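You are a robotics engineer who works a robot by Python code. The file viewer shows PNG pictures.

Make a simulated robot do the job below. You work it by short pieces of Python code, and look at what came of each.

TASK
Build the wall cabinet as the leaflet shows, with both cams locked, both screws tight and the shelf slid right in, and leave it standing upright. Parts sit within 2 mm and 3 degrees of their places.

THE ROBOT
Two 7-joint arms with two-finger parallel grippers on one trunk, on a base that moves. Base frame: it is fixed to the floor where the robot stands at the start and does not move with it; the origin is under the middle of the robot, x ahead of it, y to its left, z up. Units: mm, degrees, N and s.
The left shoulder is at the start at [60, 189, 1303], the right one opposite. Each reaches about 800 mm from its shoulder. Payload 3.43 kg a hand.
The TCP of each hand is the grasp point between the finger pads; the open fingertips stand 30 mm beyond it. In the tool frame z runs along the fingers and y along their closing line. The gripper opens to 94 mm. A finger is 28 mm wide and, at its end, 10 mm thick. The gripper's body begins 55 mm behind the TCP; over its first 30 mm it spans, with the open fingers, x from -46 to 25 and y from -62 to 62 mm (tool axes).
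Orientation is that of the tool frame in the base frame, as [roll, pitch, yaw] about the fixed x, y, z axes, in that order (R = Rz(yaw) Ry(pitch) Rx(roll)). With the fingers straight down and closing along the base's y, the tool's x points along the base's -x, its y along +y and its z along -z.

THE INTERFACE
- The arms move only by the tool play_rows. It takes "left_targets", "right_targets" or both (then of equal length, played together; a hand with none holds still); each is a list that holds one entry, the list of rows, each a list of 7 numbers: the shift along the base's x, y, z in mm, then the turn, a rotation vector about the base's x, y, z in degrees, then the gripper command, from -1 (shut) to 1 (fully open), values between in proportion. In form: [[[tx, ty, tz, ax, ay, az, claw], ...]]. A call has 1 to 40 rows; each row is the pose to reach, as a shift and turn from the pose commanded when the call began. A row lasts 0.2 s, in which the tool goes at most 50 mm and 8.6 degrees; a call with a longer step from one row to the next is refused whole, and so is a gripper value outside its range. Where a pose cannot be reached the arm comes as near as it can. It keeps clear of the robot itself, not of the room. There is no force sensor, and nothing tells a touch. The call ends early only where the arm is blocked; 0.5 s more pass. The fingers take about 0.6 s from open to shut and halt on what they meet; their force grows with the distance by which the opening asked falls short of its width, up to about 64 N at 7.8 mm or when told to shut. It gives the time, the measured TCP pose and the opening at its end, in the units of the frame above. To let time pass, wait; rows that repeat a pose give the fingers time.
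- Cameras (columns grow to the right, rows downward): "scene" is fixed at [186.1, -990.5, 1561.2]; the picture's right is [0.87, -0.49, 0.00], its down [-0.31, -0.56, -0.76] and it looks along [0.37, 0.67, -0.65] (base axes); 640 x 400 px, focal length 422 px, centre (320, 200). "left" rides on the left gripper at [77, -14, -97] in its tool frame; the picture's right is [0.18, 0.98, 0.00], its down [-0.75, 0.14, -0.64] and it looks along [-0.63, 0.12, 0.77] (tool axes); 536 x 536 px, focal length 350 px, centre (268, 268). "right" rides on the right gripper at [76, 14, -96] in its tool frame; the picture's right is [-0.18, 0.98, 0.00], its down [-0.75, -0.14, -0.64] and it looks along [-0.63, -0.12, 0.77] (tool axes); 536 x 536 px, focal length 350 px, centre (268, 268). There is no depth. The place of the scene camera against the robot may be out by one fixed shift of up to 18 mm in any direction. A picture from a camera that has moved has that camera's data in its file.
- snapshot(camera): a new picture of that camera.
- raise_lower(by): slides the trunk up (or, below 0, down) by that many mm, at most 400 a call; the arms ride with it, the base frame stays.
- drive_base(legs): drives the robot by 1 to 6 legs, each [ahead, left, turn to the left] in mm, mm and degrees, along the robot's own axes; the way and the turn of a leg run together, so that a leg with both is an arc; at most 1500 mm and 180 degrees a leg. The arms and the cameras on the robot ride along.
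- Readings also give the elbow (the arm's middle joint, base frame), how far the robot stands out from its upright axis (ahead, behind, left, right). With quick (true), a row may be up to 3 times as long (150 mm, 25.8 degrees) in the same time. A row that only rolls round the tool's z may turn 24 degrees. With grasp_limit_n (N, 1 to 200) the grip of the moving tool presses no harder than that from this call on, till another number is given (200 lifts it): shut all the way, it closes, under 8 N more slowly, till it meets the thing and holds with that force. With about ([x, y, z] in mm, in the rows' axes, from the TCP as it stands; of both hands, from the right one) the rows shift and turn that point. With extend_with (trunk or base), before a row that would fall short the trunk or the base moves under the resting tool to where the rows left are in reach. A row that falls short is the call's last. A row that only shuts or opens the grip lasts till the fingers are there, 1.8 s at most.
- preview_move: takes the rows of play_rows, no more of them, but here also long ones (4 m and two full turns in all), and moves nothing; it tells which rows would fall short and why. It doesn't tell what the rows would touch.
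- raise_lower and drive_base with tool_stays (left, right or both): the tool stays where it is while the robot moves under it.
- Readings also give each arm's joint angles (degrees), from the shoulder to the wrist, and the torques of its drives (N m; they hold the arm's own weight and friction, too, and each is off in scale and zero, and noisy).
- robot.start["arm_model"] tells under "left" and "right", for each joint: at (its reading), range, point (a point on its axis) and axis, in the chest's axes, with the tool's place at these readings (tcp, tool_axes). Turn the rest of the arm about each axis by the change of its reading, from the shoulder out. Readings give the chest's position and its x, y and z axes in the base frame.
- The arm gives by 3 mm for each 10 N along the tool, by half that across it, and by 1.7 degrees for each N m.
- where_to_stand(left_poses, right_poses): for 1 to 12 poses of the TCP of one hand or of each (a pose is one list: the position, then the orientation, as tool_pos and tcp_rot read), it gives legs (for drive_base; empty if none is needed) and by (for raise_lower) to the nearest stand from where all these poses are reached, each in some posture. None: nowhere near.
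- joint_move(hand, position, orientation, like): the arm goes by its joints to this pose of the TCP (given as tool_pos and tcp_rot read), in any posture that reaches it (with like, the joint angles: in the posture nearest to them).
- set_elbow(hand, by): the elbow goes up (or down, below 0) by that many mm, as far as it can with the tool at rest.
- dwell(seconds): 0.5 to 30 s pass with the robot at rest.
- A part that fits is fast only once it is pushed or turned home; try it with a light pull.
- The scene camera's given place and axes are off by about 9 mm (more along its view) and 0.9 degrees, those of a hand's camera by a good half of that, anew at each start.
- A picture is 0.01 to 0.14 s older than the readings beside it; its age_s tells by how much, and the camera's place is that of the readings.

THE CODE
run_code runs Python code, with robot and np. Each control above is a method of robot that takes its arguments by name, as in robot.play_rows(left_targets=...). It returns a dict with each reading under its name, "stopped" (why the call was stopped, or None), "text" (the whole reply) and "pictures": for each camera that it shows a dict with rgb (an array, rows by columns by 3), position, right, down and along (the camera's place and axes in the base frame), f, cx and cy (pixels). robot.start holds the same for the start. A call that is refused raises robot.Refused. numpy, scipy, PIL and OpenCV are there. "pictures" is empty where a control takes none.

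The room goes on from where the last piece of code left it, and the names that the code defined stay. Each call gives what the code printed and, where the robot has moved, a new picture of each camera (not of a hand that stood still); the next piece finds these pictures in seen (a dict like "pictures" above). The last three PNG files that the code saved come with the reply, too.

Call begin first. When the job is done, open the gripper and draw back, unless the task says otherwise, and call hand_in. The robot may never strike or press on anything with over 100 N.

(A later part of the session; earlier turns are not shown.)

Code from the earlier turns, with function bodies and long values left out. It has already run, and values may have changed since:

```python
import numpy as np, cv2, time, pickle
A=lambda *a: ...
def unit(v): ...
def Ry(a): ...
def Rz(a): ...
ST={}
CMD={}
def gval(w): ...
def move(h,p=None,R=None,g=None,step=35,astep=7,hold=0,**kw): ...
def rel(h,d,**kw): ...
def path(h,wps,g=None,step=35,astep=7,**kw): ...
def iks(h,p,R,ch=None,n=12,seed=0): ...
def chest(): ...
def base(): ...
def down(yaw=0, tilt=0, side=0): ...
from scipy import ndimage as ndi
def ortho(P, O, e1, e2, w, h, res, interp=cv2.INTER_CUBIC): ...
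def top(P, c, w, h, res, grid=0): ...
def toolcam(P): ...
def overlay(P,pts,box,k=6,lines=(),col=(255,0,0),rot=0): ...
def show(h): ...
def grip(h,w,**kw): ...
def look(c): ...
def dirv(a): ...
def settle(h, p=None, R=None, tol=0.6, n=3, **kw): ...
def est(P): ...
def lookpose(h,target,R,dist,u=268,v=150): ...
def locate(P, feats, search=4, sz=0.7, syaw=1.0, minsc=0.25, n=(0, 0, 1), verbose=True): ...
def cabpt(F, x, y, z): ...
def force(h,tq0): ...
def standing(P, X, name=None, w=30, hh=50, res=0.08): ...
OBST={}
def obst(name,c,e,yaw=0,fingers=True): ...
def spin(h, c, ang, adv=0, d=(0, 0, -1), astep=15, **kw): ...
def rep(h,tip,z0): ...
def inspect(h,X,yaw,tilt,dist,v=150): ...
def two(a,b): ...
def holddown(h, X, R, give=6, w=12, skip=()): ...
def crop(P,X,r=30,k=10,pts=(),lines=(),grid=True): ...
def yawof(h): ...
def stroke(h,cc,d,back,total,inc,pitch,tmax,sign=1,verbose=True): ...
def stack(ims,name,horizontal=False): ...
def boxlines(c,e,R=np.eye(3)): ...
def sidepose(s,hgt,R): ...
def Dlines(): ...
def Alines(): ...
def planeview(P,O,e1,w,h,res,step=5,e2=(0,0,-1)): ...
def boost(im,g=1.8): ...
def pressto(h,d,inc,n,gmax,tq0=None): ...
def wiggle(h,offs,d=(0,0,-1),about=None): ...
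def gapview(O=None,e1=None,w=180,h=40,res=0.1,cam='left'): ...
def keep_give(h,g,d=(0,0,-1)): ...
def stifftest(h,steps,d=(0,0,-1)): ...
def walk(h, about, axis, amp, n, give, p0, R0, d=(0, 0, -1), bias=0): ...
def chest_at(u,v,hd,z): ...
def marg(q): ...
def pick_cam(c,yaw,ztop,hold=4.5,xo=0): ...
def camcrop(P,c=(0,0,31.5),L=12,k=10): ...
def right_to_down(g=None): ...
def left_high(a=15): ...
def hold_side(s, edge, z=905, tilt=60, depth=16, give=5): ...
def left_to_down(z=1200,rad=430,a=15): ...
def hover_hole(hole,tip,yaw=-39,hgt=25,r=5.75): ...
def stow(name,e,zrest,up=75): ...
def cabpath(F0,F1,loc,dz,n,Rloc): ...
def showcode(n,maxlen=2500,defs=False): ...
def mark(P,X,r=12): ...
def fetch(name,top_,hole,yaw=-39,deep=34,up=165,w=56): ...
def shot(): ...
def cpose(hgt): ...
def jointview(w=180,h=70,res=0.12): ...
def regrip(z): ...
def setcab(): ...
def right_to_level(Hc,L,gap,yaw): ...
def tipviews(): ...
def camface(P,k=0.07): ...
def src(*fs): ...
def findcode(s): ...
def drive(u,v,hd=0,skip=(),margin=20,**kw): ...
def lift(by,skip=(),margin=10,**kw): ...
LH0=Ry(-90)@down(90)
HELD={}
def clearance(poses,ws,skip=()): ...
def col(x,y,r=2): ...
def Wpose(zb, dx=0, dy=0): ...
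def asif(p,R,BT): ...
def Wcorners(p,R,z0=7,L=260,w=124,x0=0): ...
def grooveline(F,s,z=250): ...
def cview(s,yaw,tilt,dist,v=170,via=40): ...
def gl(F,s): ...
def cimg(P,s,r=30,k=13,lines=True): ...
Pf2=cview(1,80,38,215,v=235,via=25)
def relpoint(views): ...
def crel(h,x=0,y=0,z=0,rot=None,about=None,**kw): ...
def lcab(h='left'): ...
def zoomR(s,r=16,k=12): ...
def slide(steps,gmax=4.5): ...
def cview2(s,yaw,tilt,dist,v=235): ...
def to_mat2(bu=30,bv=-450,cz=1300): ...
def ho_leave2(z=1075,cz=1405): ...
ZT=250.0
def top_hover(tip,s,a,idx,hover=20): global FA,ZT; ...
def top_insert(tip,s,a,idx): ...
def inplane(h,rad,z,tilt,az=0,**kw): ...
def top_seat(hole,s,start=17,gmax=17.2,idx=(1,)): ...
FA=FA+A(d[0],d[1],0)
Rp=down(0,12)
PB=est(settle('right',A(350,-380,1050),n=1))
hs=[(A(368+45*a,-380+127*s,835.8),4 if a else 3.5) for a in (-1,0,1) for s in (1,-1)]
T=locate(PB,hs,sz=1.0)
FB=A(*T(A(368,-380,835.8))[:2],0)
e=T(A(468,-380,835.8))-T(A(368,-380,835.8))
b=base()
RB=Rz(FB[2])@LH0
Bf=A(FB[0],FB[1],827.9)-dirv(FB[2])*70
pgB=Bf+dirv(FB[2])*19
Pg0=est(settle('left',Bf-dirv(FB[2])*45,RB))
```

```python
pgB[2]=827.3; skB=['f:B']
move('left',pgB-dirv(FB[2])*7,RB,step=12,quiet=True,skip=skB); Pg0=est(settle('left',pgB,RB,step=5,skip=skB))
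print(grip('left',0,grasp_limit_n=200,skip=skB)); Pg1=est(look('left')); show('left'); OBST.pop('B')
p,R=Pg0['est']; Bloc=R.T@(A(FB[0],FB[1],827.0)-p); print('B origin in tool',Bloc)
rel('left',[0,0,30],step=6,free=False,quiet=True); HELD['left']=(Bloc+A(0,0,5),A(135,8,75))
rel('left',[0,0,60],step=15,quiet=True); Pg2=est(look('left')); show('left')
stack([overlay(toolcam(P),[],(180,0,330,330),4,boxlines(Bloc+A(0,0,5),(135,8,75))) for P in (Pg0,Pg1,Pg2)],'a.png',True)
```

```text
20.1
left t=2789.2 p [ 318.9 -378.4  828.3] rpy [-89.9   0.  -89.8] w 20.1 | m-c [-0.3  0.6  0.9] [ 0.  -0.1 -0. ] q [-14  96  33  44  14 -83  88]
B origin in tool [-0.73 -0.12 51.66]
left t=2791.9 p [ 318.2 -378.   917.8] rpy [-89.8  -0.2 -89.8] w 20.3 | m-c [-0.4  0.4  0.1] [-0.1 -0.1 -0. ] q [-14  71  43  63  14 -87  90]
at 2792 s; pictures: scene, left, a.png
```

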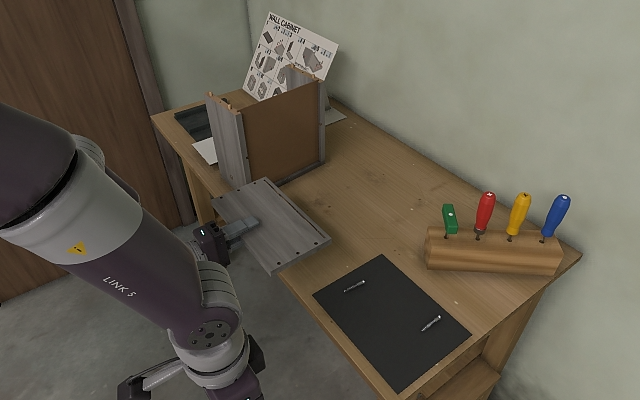

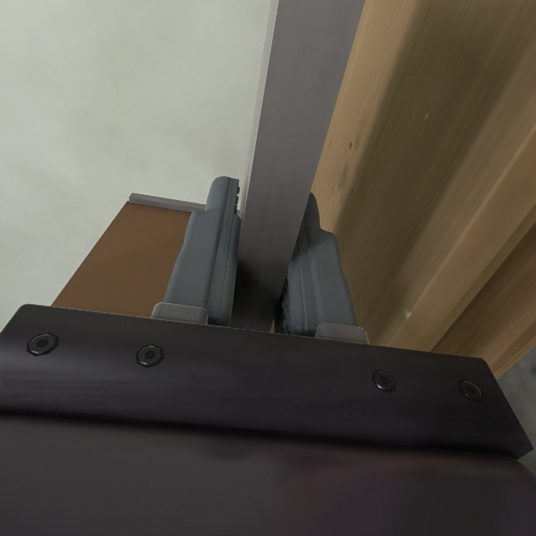

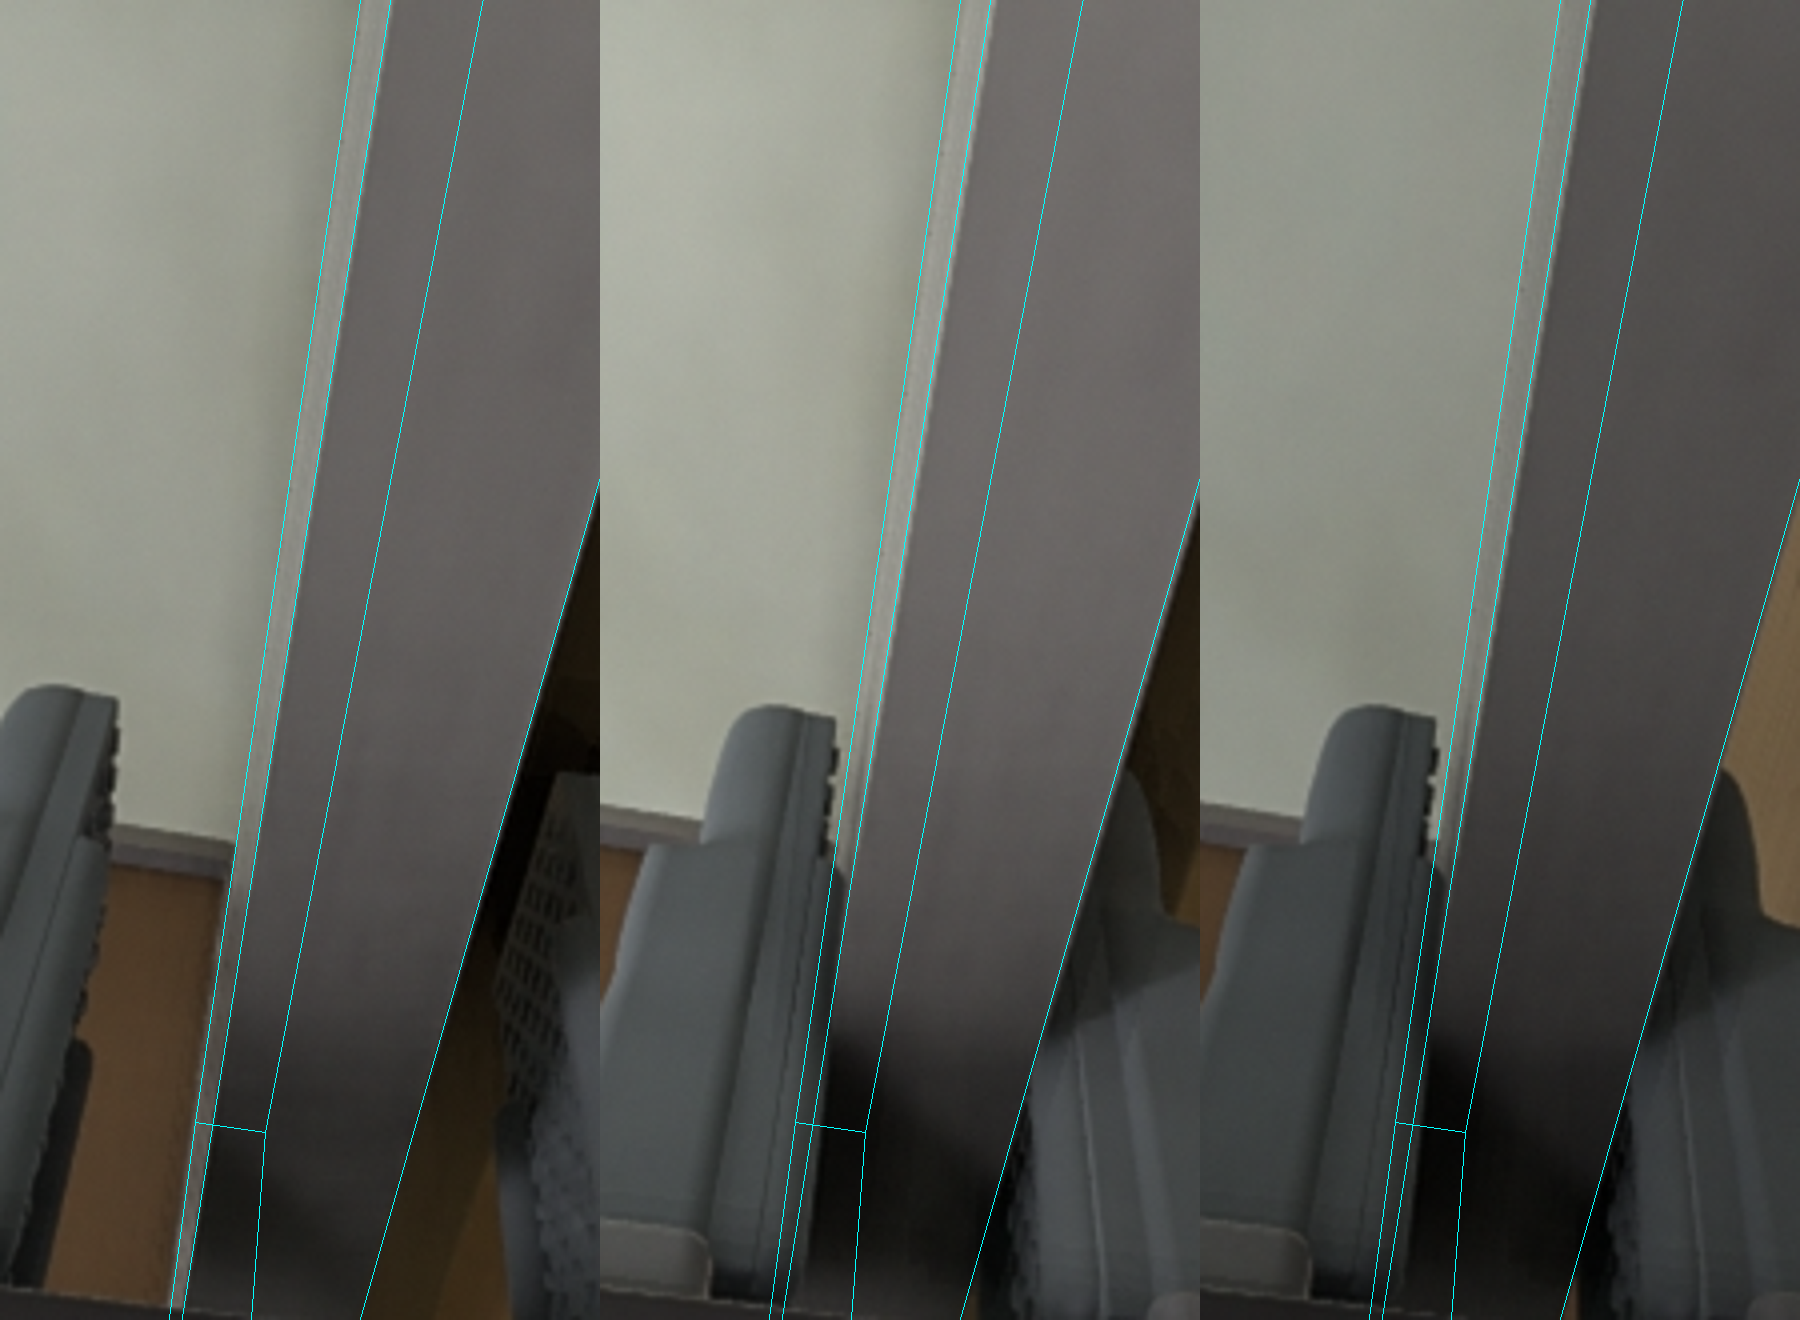

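```python
lift(1390-chest()[0][2])
b=base(); SL=A(b[0],b[1],0)+Rz(b[2])@A(60,189,0)
move('left',SL+dirv(b[2])*500+A(0,0,1130),Rz(b[2])@LH0,quiet=True,step=20); show('left')
for r in (30,-30,-90): move('left',None,Rz(b[2])@Ry(-90)@down(r),astep=5,quiet=True)
show('left'); Pg3=est(look('left'))
stack([overlay(toolcam(P),[],(180,0,330,330),4,boxlines(Bloc+A(0,0,5),(135,8,75))) for P in (Pg2,Pg3)],'a.png',True)
```

```text
chest [-264.55 -492.07 1388.5 ] None
left t=2796.5 p [ 290.4 -301.1 1130.7] rpy [-90.3   0.2 -89.9] w 20.3 | m-c [ 0.1 -0.3  0.2] [ 0.1  0.1 -0. ] q [  0  56  48  80   0 -94  90]
CLEARANCE row 3 1.6 held(left) - side2
Traceback (most recent call last):
  File "code290", line 4, in <module>
    for r in (30,-30,-90): move('left',None,Rz(b[2])@Ry(-90)@down(r),astep=5,quiet=True)
                           ~~~~^^^^^^^^^^^^^^^^^^^^^^^^^^^^^^^^^^^^^^^^^^^^^^^^^^^^^^^^^
Stop: clearance
at 2802 s; pictures: scene, right, left
```

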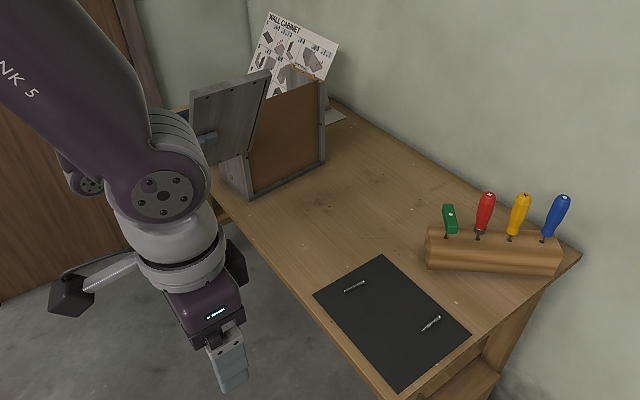

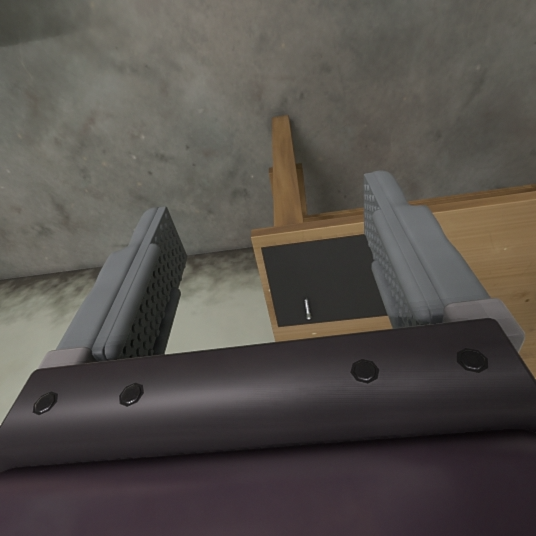

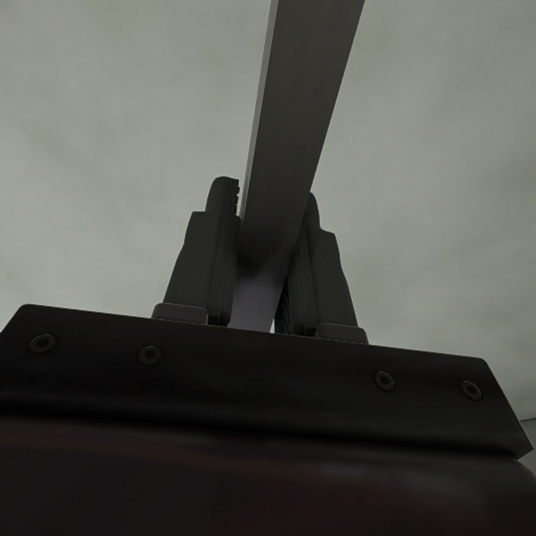

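```python
rel('left',[-50,-15,0],quiet=True)
move('left',None,Rz(b[2])@Ry(-90)@down(-90),astep=5,quiet=True); show('left'); Pg3=est(look('left'))
def Bpose(h,dx=0,dy=0): # h: B's underside over the sides' tops
    R=Rz(FA[2])@Ry(-90)@down(-90); return cabpt(FA,dx,dy,ZT+8+h)-R@Bloc,R
BT=A(100,-150,-10)
drive(-270,-300,0)
pt,Rt=asif(*Bpose(45),BT); print(pt)
move('left',(CMD['left'][0]+pt)/2+A(0,0,0),Rz(-38)@CMD['left'][1],astep=5,step=20,quiet=True); show('left')
move('left',pt,Rt,astep=5,step=20,quiet=True); show('left')
stack([overlay(toolcam(P),[],(180,0,330,330),4,boxlines(Bloc+A(0,0,5),(135,8,75))) for P in (Pg2,Pg3)],'a.png',True)
```

```text
left t=2806.2 p [ 239.5 -316.1 1131.7] rpy [90.   0.1 90. ] w 20.3 | m-c [-0.3  0.1  0.2] [-0.  -0.  -0.1] q [  -3   54   53   86    3 -103  -89]
base [-266.16 -301.92    0.3 ] None stands out [540.0, 265.0, 280.0, 312.0]
[ 150.53 -125.95 1138.15]
left t=2810.4 p [ 195.5 -124.3 1134.7] rpy [90.2 -0.3 52. ] w 20.3 | m-c [0.  0.2 0.1] [ 0.1  0.  -0. ] q [ 25  53  52  83 -63 -94 -98]
left t=2812.4 p [ 150.3 -124.8 1138.5] rpy [89.8  0.  14.6] w 20.3 | m-c [-0.1  0.3  0.1] [-0.1 -0.  -0.1] q [  31   60   41   71 -106  -92  -83]
at 2812 s; pictures: scene, right, left, a.png
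```

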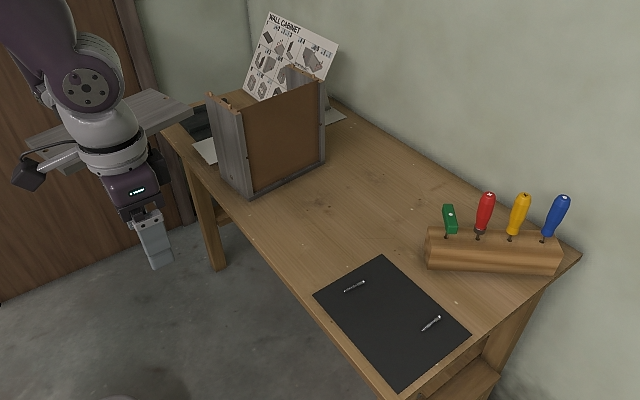

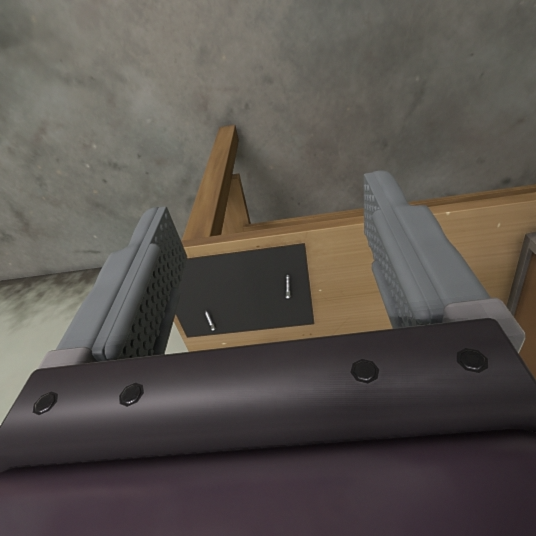

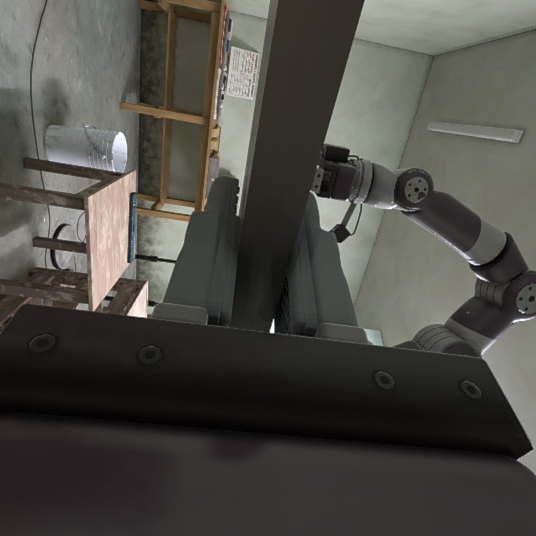

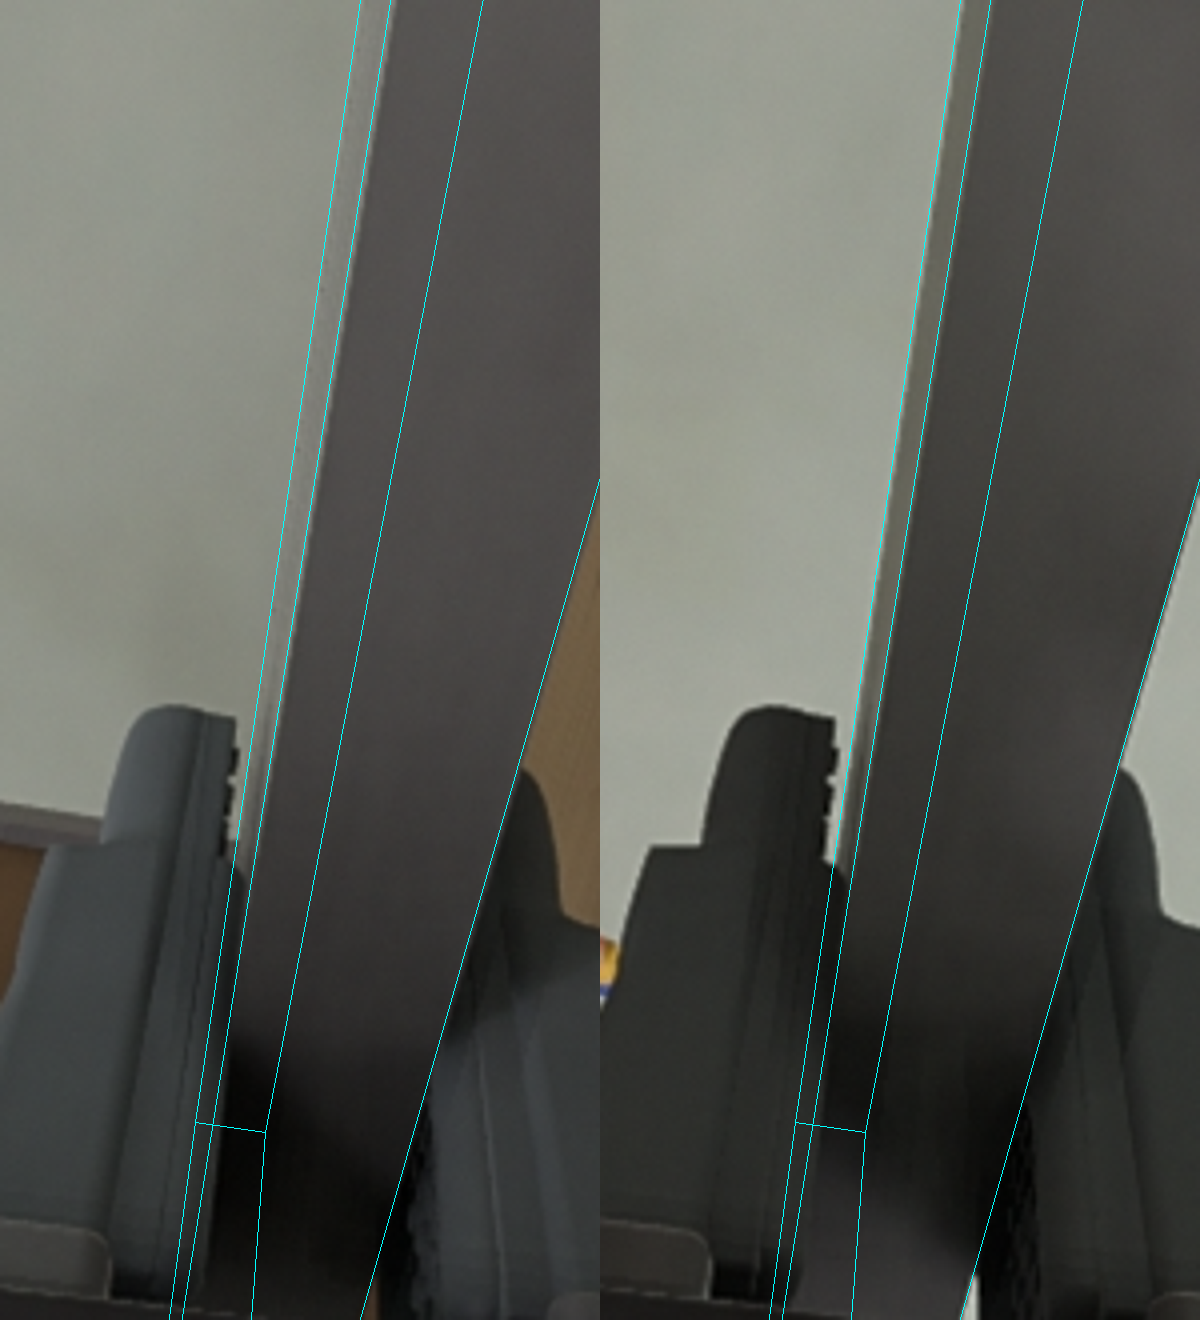

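```python
lift(25); drive(-220,-120,-10); drive(100,-130,-10); show('left'); show('right')
skP=['held:side','held:side2','held:back','held:dw1','held:dw2','held:dw3','held:dw4']
settle('left',*Bpose(45),step=12); show('left')
settle('left',*Bpose(18),step=8,skip=skP); show('left')
grip('right',94)
move('right',A(520,-400,1170),down(40,10),quiet=True)
def bview(s,yaw,tilt,dist,v=235,via=30):
    X=cabpt(FA,80,s*135,257); R=down(yaw,tilt); p=lookpose('right',X,R,dist,v=v)
    c=CMD['right'][0]; path('right',[(c+A(0,-via,0),None),(p+A(0,-via,0),R)],quiet=True)
    P=est(settle('right',p,R,n=1,step=15)); show('right'); return P
def Blines():
    p,R=CMD['left']; return [[p+R@X for X in L] for L in boxlines(Bloc+A(0,0,5),(135,8,75))]
def bimg(P,s,r=42,k=10,lines=True):
    X=cabpt(FA,75,s*130,260); ls=Blines()+gl(FA,s)
    Q=dict(P); Q['rgb']=np.clip(P['rgb'].astype(float)*1.6,0,255).astype(np.uint8)
    return crop(Q,X,r=r,k=k,lines=ls if lines else ())
Pf1=bview(1,60,42,215); stack([bimg(Pf1,1),bimg(Pf1,1,lines=False)],'a.png',True)
```

```text
chest [-265.27 -298.   1414.3 ] None
base [-221.59 -116.4   -10.4 ] None stands out [492.0, 247.0, 420.0, 313.0]
base [ 101.54 -132.97  -10.1 ] None stands out [494.0, 263.0, 420.0, 313.0]
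left t=2818.5 p [ 547.3  -36.4 1163. ] rpy [89.8  0.   4.3] w 20.3 | m-c [0. 0. 0.] [0. 0. 0.] q [  31   60   40   72 -106  -92  -83]
right t=2818.5 p [ 434.7 -454.5 1211.9] rpy [180.   -0.2 170.1] w 80.1 | m-c [0. 0. 0.] [0. 0. 0.] q [ 12  19  26 111   0  24 -12]
left t=2820.5 p [ 542.5  -51.8 1139.3] rpy [90.   0.1  4.3] w 20.0 | m-c [ 0.7 -0.3  0.7] [-0.   0.1 -0.2] q [  29   65   41   69 -104  -91  -85]
left t=2822.3 p [ 541.8  -52.  1110.5] rpy [90.   0.2  4.4] w 20.6 | m-c [ 0.2 -0.4 -0.4] [ 0.   0.1 -0.1] q [  29   71   40   64 -104  -91  -85]
right t=2828.8 p [ 638.7 -239.6 1123.6] rpy [-179.8   42.2 -119.8] w 93.9 | m-c [ 0.1 -0.   0. ] [ 0.  -0.1  0. ] q [  -6   44   48   56   77   38 -130]
at 2829 s; pictures: scene, right, left, a.png
```

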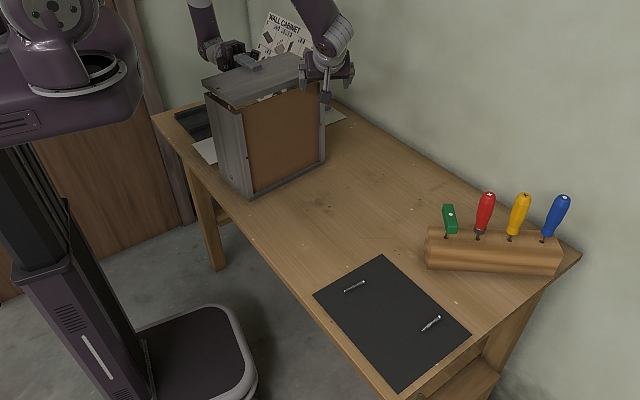

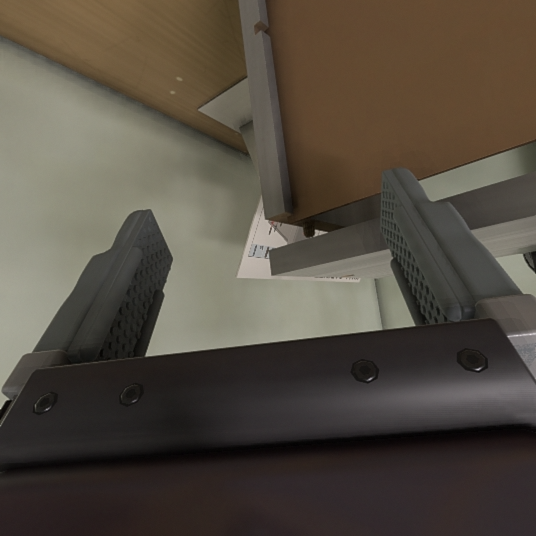

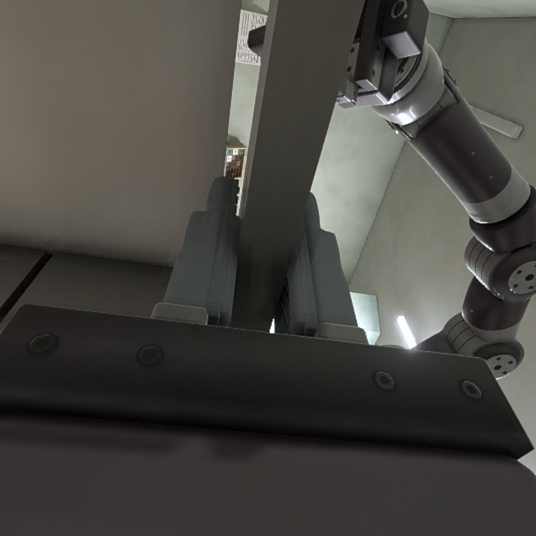

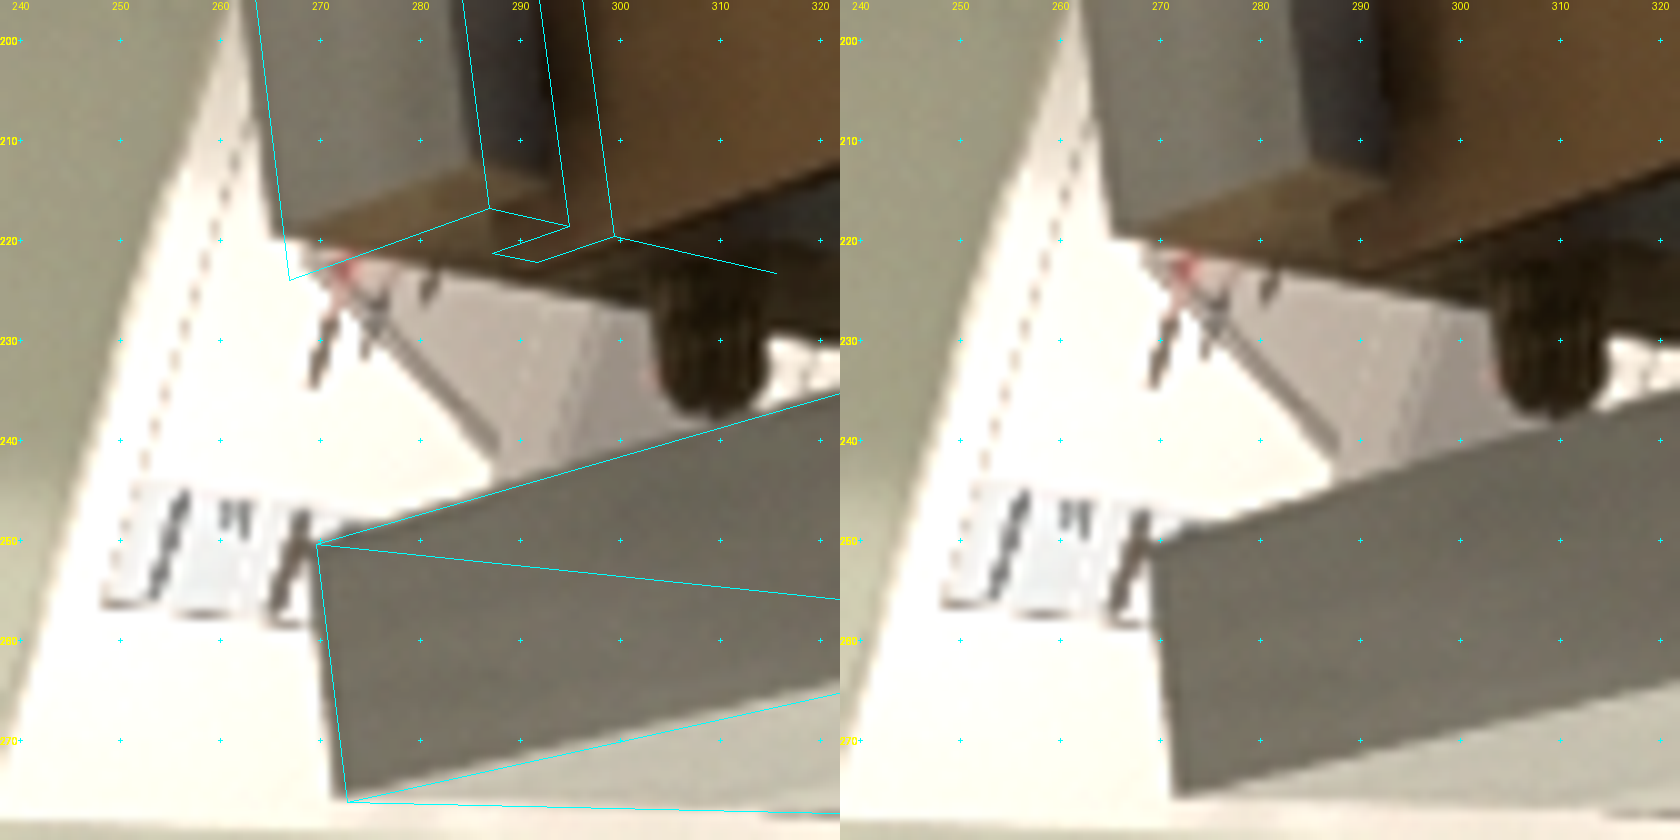

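```python
def vedge(P,X,z0,z1,w=7):
    # horizontal offset (mm, to the right as seen) of the strongest vertical edge near X, between heights z0..z1 above X
    d=unit((A(X)-P['position'])*A(1,1,0)); e=np.cross(d,[0,0,1]); res=0.05
    im=ortho(P,A(X)+A(0,0,(z0+z1)/2),e,(0,0,-1),2*w,z1-z0,res).astype(float)
    pr=np.median(im,0); g=np.linalg.norm(ndi.gaussian_filter1d(pr,4,axis=0,order=1),axis=1); i=g[10:-10].argmax()+10
    k=np.arange(i-10,i+11); k=k[(k>=0)&(k<len(g))]; wt=np.maximum(g[k]-0.5*g[i],0); x=((k*wt).sum()/wt.sum()-(len(g)-1)/2)*res
    return x,e,g[i]
def edgeview(P,s,hB,xc=80):
    X=cabpt(FA,xc,135*s,ZT); a,e,ga=vedge(P,X,-22,-5); b,e,gb=vedge(P,X,hB+3,hB+12)
    im=boost(standing(P,X-A(0,0,14),w=30,hh=65,res=0.08)).copy(); im=np.ascontiguousarray(im); H,W=im.shape[:2]
    for x,y0,y1 in ((a,H-110,H-60),(b,90,130)): cv2.line(im,(int(round(x/0.08+(W-1)/2)),y0),(int(round(x/0.08+(W-1)/2)),y1),(255,0,0),1)
    ec=Rz(-FA[2])@e; print('  s',s,'side %.2f B %.2f diff %.2f'%(a,b,b-a),'e(cab)',ec[:2].round(2),'g %.1f %.1f'%(ga,gb))
    return (ec[:2],b-a),im
obs={1:[],-1:[]}; ims=[]
o,im=edgeview(Pf1,1,19); obs[1].append(o); ims.append(im); print(lcab())
Pf2=bview(1,20,35,215,via=15); o,im=edgeview(Pf2,1,19); obs[1].append(o); ims.append(im); print(lcab())
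stack(ims,'a.png',True)
```

```text
s 1 side 0.99 B 1.00 diff 0.01 e(cab) [0.65 0.76] g 5.7 9.4
(array([-52.2,   1.3, 275.7]), array([-0.8,  0.4,  0.6]), array([ 0.13,  0.04, -0.15]))
CLEARANCE row 2 -0.8 held(left) - right finger
Traceback (most recent call last):
  File "code293", line 16, in <module>
    Pf2=bview(1,20,35,215,via=15); o,im=edgeview(Pf2,1,19); obs[1].append(o); ims.append(im); print(lcab())
  File "code292", line 9, in bview
    c=CMD['right'][0]; path('right',[(c+A(0,-via,0),None),(p+A(0,-via,0),R)],quiet=True)
                       ~~~~^^^^^^^^^^^^^^^^^^^^^^^^^^^^^^^^^^^^^^^^^^^^^^^^^^^^^^^^^^^^^
Stop: clearance
at 2829 s; pictures: none, as the robot has not moved
```

```python
rel('right',[0,-30,40],quiet=True); grip('right',0)
def bview(s,yaw,tilt,dist,v=140,via=30,u=268):
    X=cabpt(FA,80,s*135,257); R=down(yaw,tilt); p=lookpose('right',X,R,dist,u=u,v=v)
    c=CMD['right'][0]; path('right',[(c+A(0,-via,10),None),(p+A(0,-via,10),R)],quiet=True)
    P=est(settle('right',p,R,n=1,step=15)); show('right'); return P
Pf2=bview(1,28,22,225); o,im=edgeview(Pf2,1,19); obs[1].append(o); ims.append(im); print(lcab())
Pf3=bview(1,85,25,215); o,im=edgeview(Pf3,1,19); obs[1].append(o); ims.append(im); print(lcab())
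Pn1=bview(-1,110,25,215); o,im=edgeview(Pn1,-1,19); obs[-1].append(o); ims.append(im); print(lcab())
stack(ims,'a.png',True)
```

```text
right t=2837.5 p [ 653.  -189.9 1198.7] rpy [-179.9   22.3 -152. ] w 0.2 | m-c [0.2 0.3 0. ] [ 0.  -0.1 -0. ] q [-23  45  15  81  19  18 -32]
  s 1 side -2.07 B -0.23 diff 1.84 e(cab) [0.95 0.31] g 1.9 2.8
(array([-52.7,   1.2, 275.6]), array([-1.3,  0.3,  0.5]), array([ 0.13,  0.03, -0.2 ]))
right t=2842.0 p [ 681.9 -208.1 1188.6] rpy [-179.7   25.   -95. ] w 0.2 | m-c [-0.8  0.2 -0.3] [-0.  -0.1 -0.1] q [ -14   66    4   56   31   54 -100]
  s 1 side 1.54 B 2.02 diff 0.48 e(cab) [0.26 0.96] g 6.0 4.0
(array([-52.6,   1.7, 279.2]), array([-1.2,  0.8,  4.1]), array([ 0.13,  0.07, -0.13]))
right t=2845.5 p [ 430.6 -227.7 1187.6] rpy [179.8  25.  -69.7] w 0.2 | m-c [ 0.1 -0.2 -0.6] [-0.   0.1  0.1] q [ -14   36   12  119   51   32 -155]
  s -1 side 0.28 B 3.04 diff 2.76 e(cab) [-0.19  0.98] g 1.1 1.9
(array([-52.5,   1.4, 279.1]), array([-1.1,  0.5,  4. ]), array([ 0.18,  0.07, -0.13]))
at 2846 s; pictures: scene, right, a.png
```

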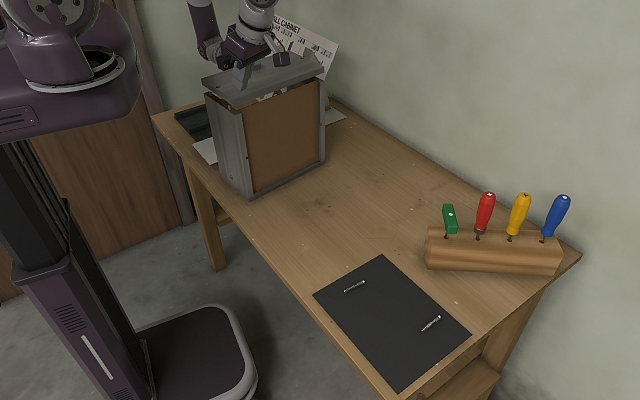

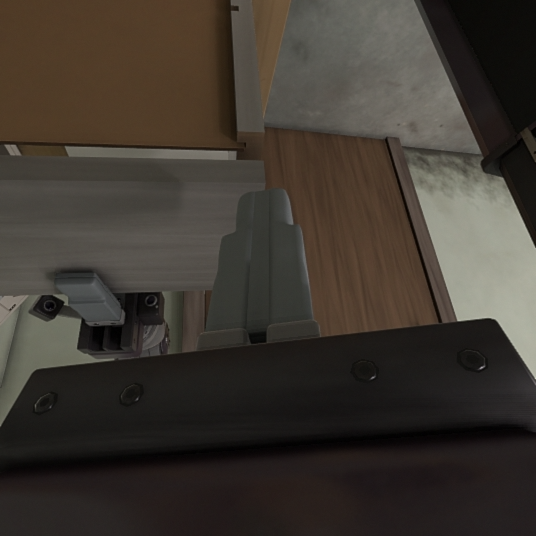

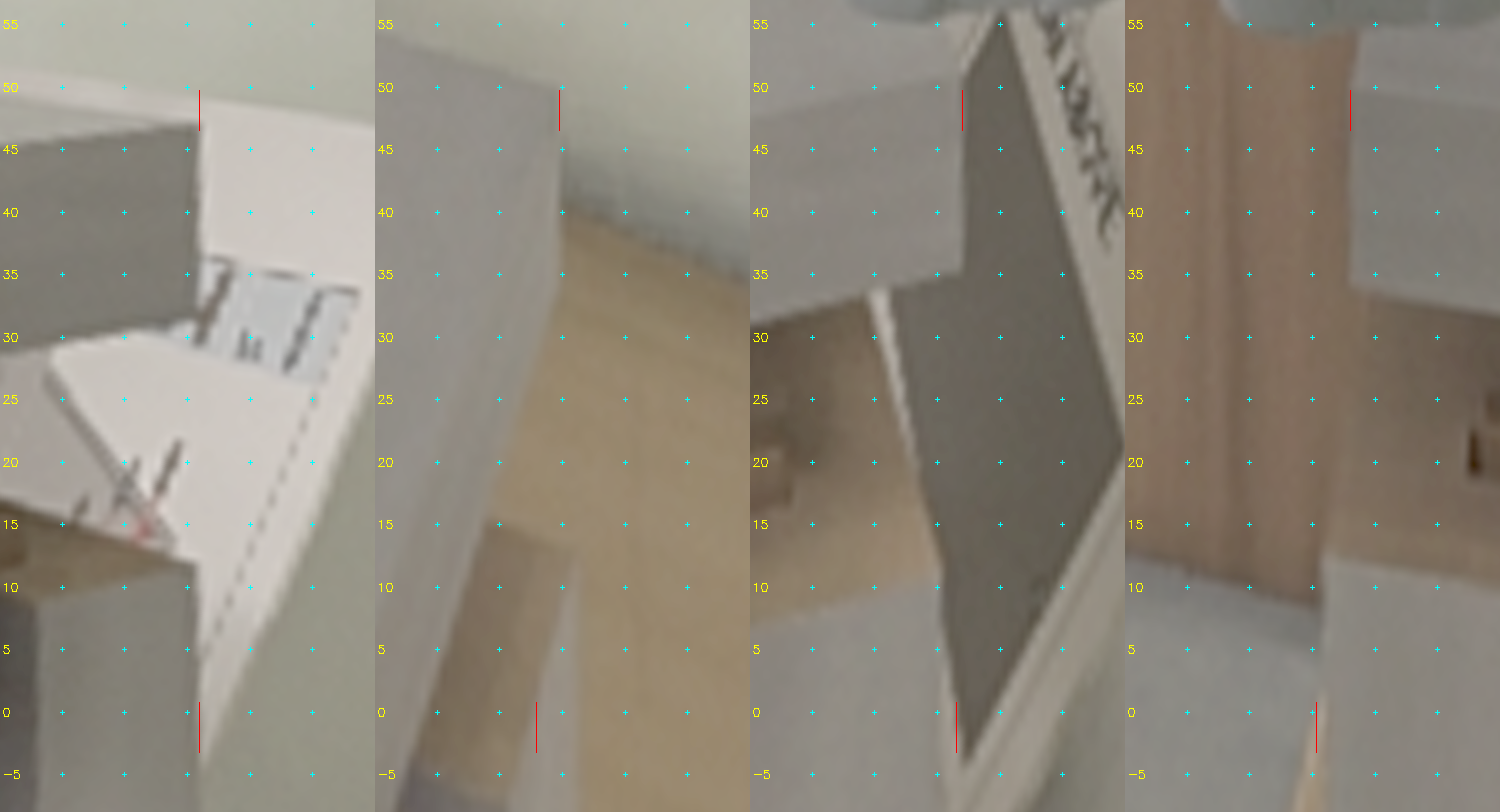

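```python
Pn2=bview(-1,50,12,225); o,im2=edgeview(Pn2,-1,22); print(lcab())
stack([im,im2],'a.png',True)
```

```text
right t=2849.2 p [ 405.1 -207.7 1203.8] rpy [-179.7   11.8 -129.9] w 0.2 | m-c [0.1 0.3 0.1] [-0.1 -0.   0. ] q [ -30   18   25  127   92    6 -122]
  s -1 side -3.61 B -5.30 diff -1.69 e(cab) [0.78 0.62] g 0.4 3.1
(array([-52.6,   1.6, 279. ]), array([-1.2,  0.7,  3.9]), array([ 0.13,  0.07, -0.18]))
at 2849 s; pictures: scene, right, a.png
```

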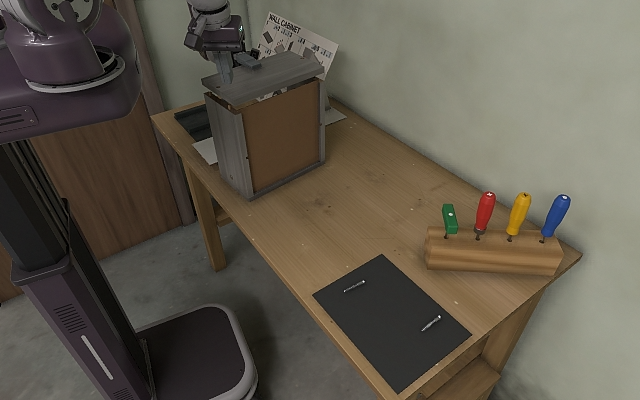

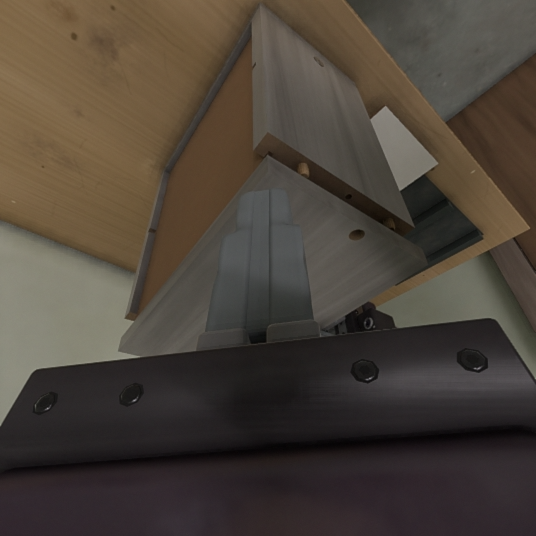

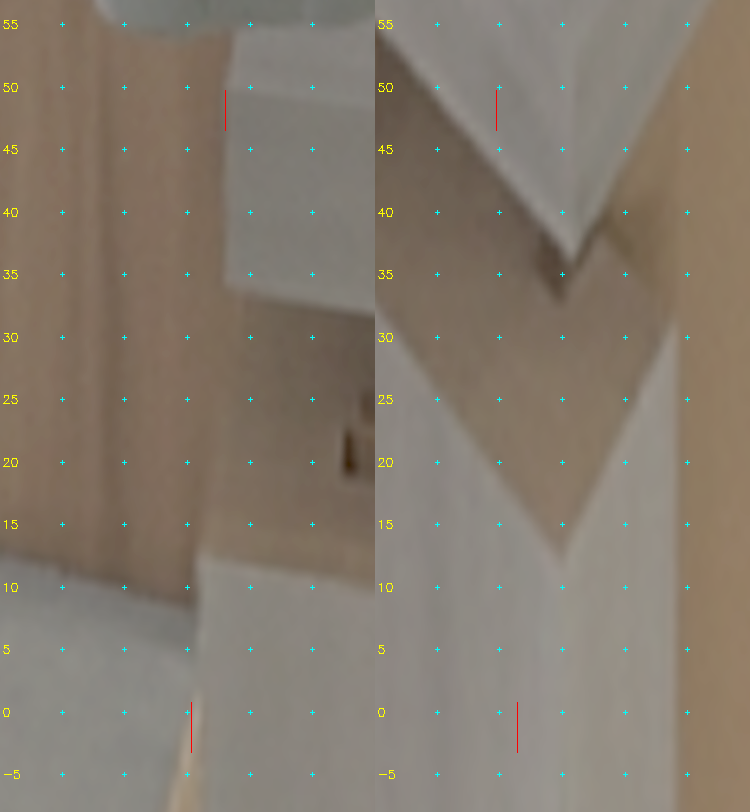

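```python
crel('left',x=1.57,y=-2.3,z=-9,rot=(0,0,-0.37),about=Bloc+A(0,0,80),skip=skP,step=4); print(lcab())
def eimg(P,s,hh=50):
    X=cabpt(FA,80,135*s,ZT); d=unit((X-P['position'])*A(1,1,0)); e=Rz(-FA[2])@np.cross(d,[0,0,1]); print('  s',s,'e',e[:2].round(2))
    return boost(standing(P,X-A(0,0,4),w=22,hh=hh,res=0.06))
ims=[eimg(est(look('right')),-1)]
Pn1=bview(-1,105,22,215); ims.append(eimg(Pn1,-1)); print(lcab())
Pf1=bview(1,60,22,215); ims.append(eimg(Pf1,1)); print(lcab())
Pf2=bview(1,28,22,225); ims.append(eimg(Pf2,1)); print(lcab())
stack(ims,'a.png',True)
```

```text
(array([-49.3,   0.2, 267.1]), array([0.5, 0.8, 1. ]), array([ 0.22, -0.05,  0.29]))
  s -1 e [0.78 0.63]
right t=2854.0 p [ 427.5 -222.1 1190.5] rpy [179.8  22.  -75.1] w 0.2 | m-c [ 0.5  0.5 -0.2] [-0.   0.1 -0. ] q [ -16   33   14  120   54   27 -151]
  s -1 e [-0.1   0.99]
(array([-49.4,   0. , 266.4]), array([0.5, 0.6, 0.3]), array([ 0.06, -0.1 ,  0.17]))
right t=2857.4 p [ 670.  -199.  1190.2] rpy [-179.8   21.9 -119.8] w 0.2 | m-c [-0.5  0.3 -0.4] [-0.1 -0.1  0. ] q [-17  61  -2  78  32  34 -78]
  s 1 e [0.65 0.76]
(array([-49.8,   0.3, 265.7]), array([-0. ,  0.9, -0.3]), array([ 0.13, -0.02,  0.17]))
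right t=2860.2 p [ 651.6 -189.7 1197.6] rpy [-179.5   22.  -152. ] w 0.2 | m-c [-0.3  0.3 -0.4] [-0.2 -0.1 -0.1] q [-23  53   0  90  19  16 -32]
  s 1 e [0.95 0.3 ]
(array([-49.9,   0.4, 265.7]), array([-0.1,  1. , -0.4]), array([0.15, 0.03, 0.25]))
at 2860 s; pictures: scene, right, left, a.png
```

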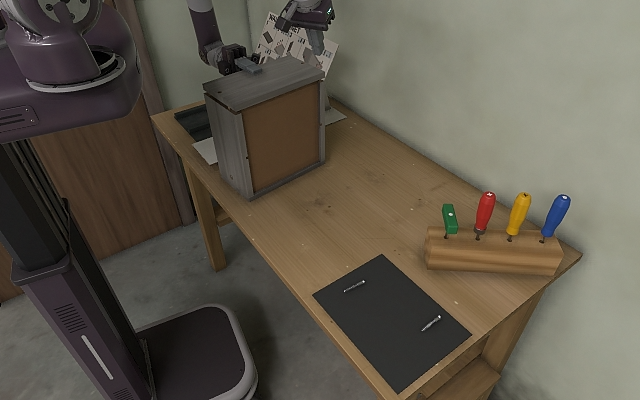

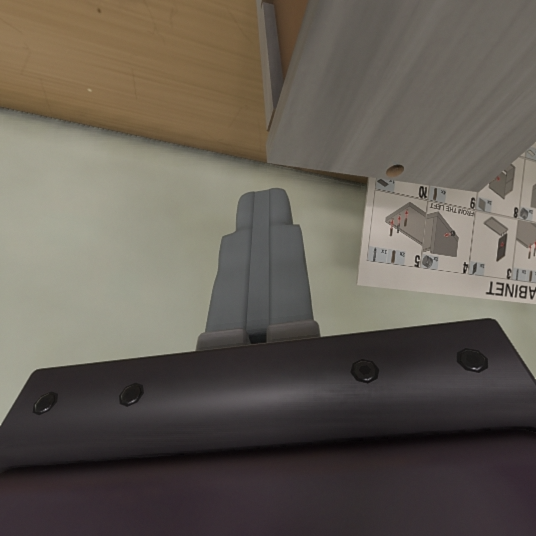

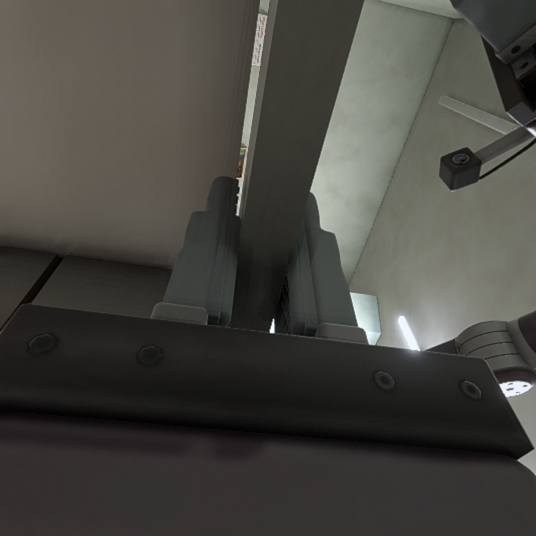

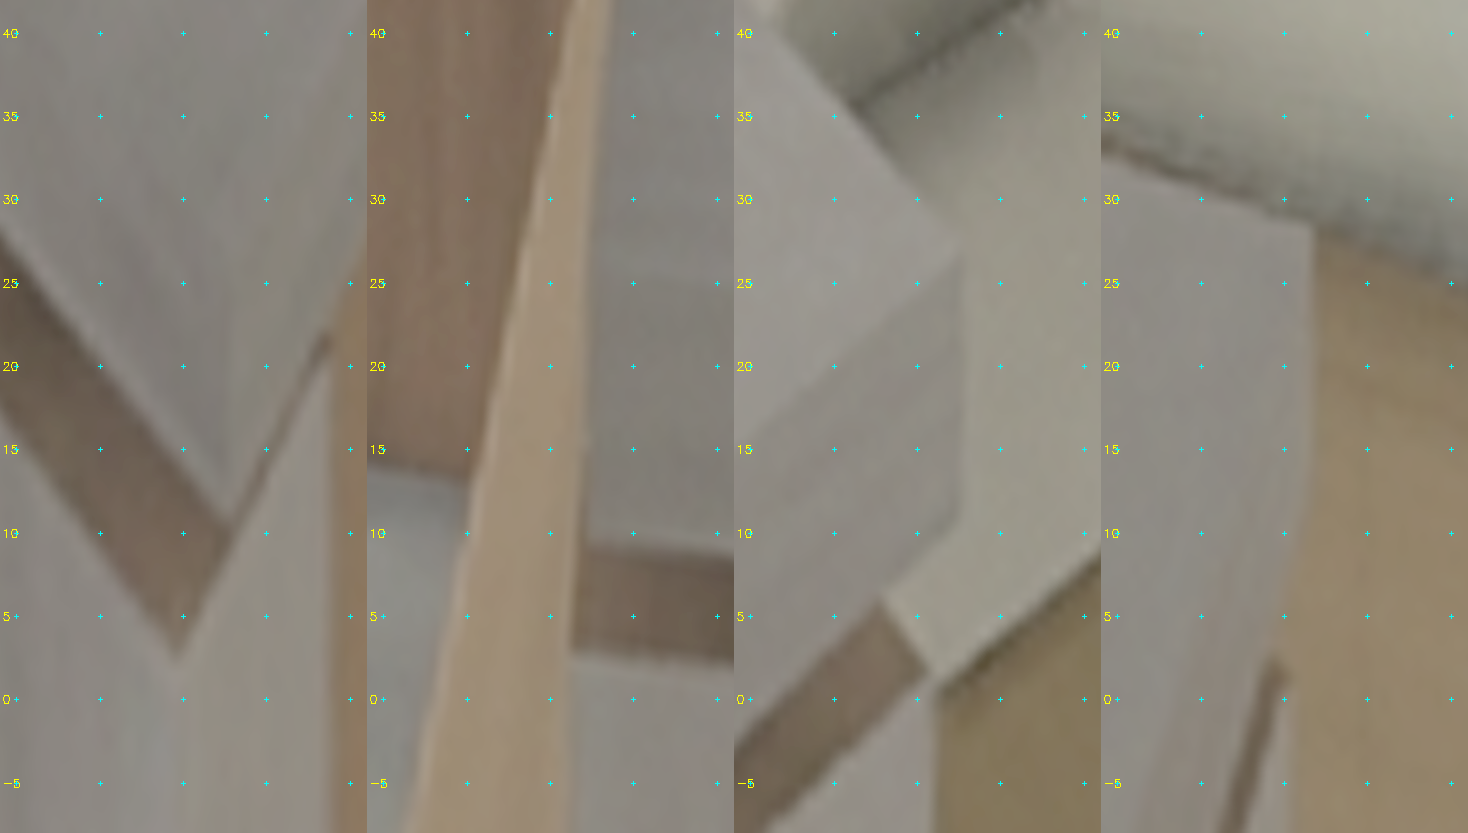

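```python
crel('left',z=7,skip=skP,step=4); print(lcab())
crel('left',x=-1.9,y=-1.3,rot=(0,0,-0.38),about=Bloc+A(0,0,80),skip=skP,step=4); print(lcab())
crel('left',z=-6,skip=skP,step=4); print(lcab()); tqL=A(ST['left_joint torques'])
ims=[eimg(est(look('right')),1)]
for i in range(3):
    crel('left',z=-2,skip=skP); print(*lcab(),force('left',tqL).round(0)); ims.append(eimg(est(look('right')),1))
stack(ims,'a.png',True)
```

```text
(array([-49.9,   0. , 273. ]), array([-0. ,  0.6, -0. ]), array([0.14, 0.12, 0.28]))
(array([-52. ,  -1.3, 273.1]), array([-0.3, -0.3, -0. ]), array([-0.01,  0.08, -0.01]))
(array([-51.1,  -0.5, 266.7]), array([ 0.6,  0.5, -0.4]), array([-0.02,  0.1 , -0.  ]))
  s 1 e [0.95 0.31]
[-52.   -1.1 265.6] [-0.3 -0.   0.5] [-0.06  0.13 -0.06] [-0.  1.  0.]
  s 1 e [0.95 0.31]
[-52.2   0.8 263.6] [-0.5  1.8  0.6] [0.03 0.08 0.01] [-1.  1. -0.]
  s 1 e [0.95 0.31]
[-51.5  -0.7 263.6] [0.2 0.3 2.5] [ 0.17 -0.21  0.11] [-1.  1. -5.]
  s 1 e [0.95 0.31]
at 2864 s; pictures: scene, a.png
```

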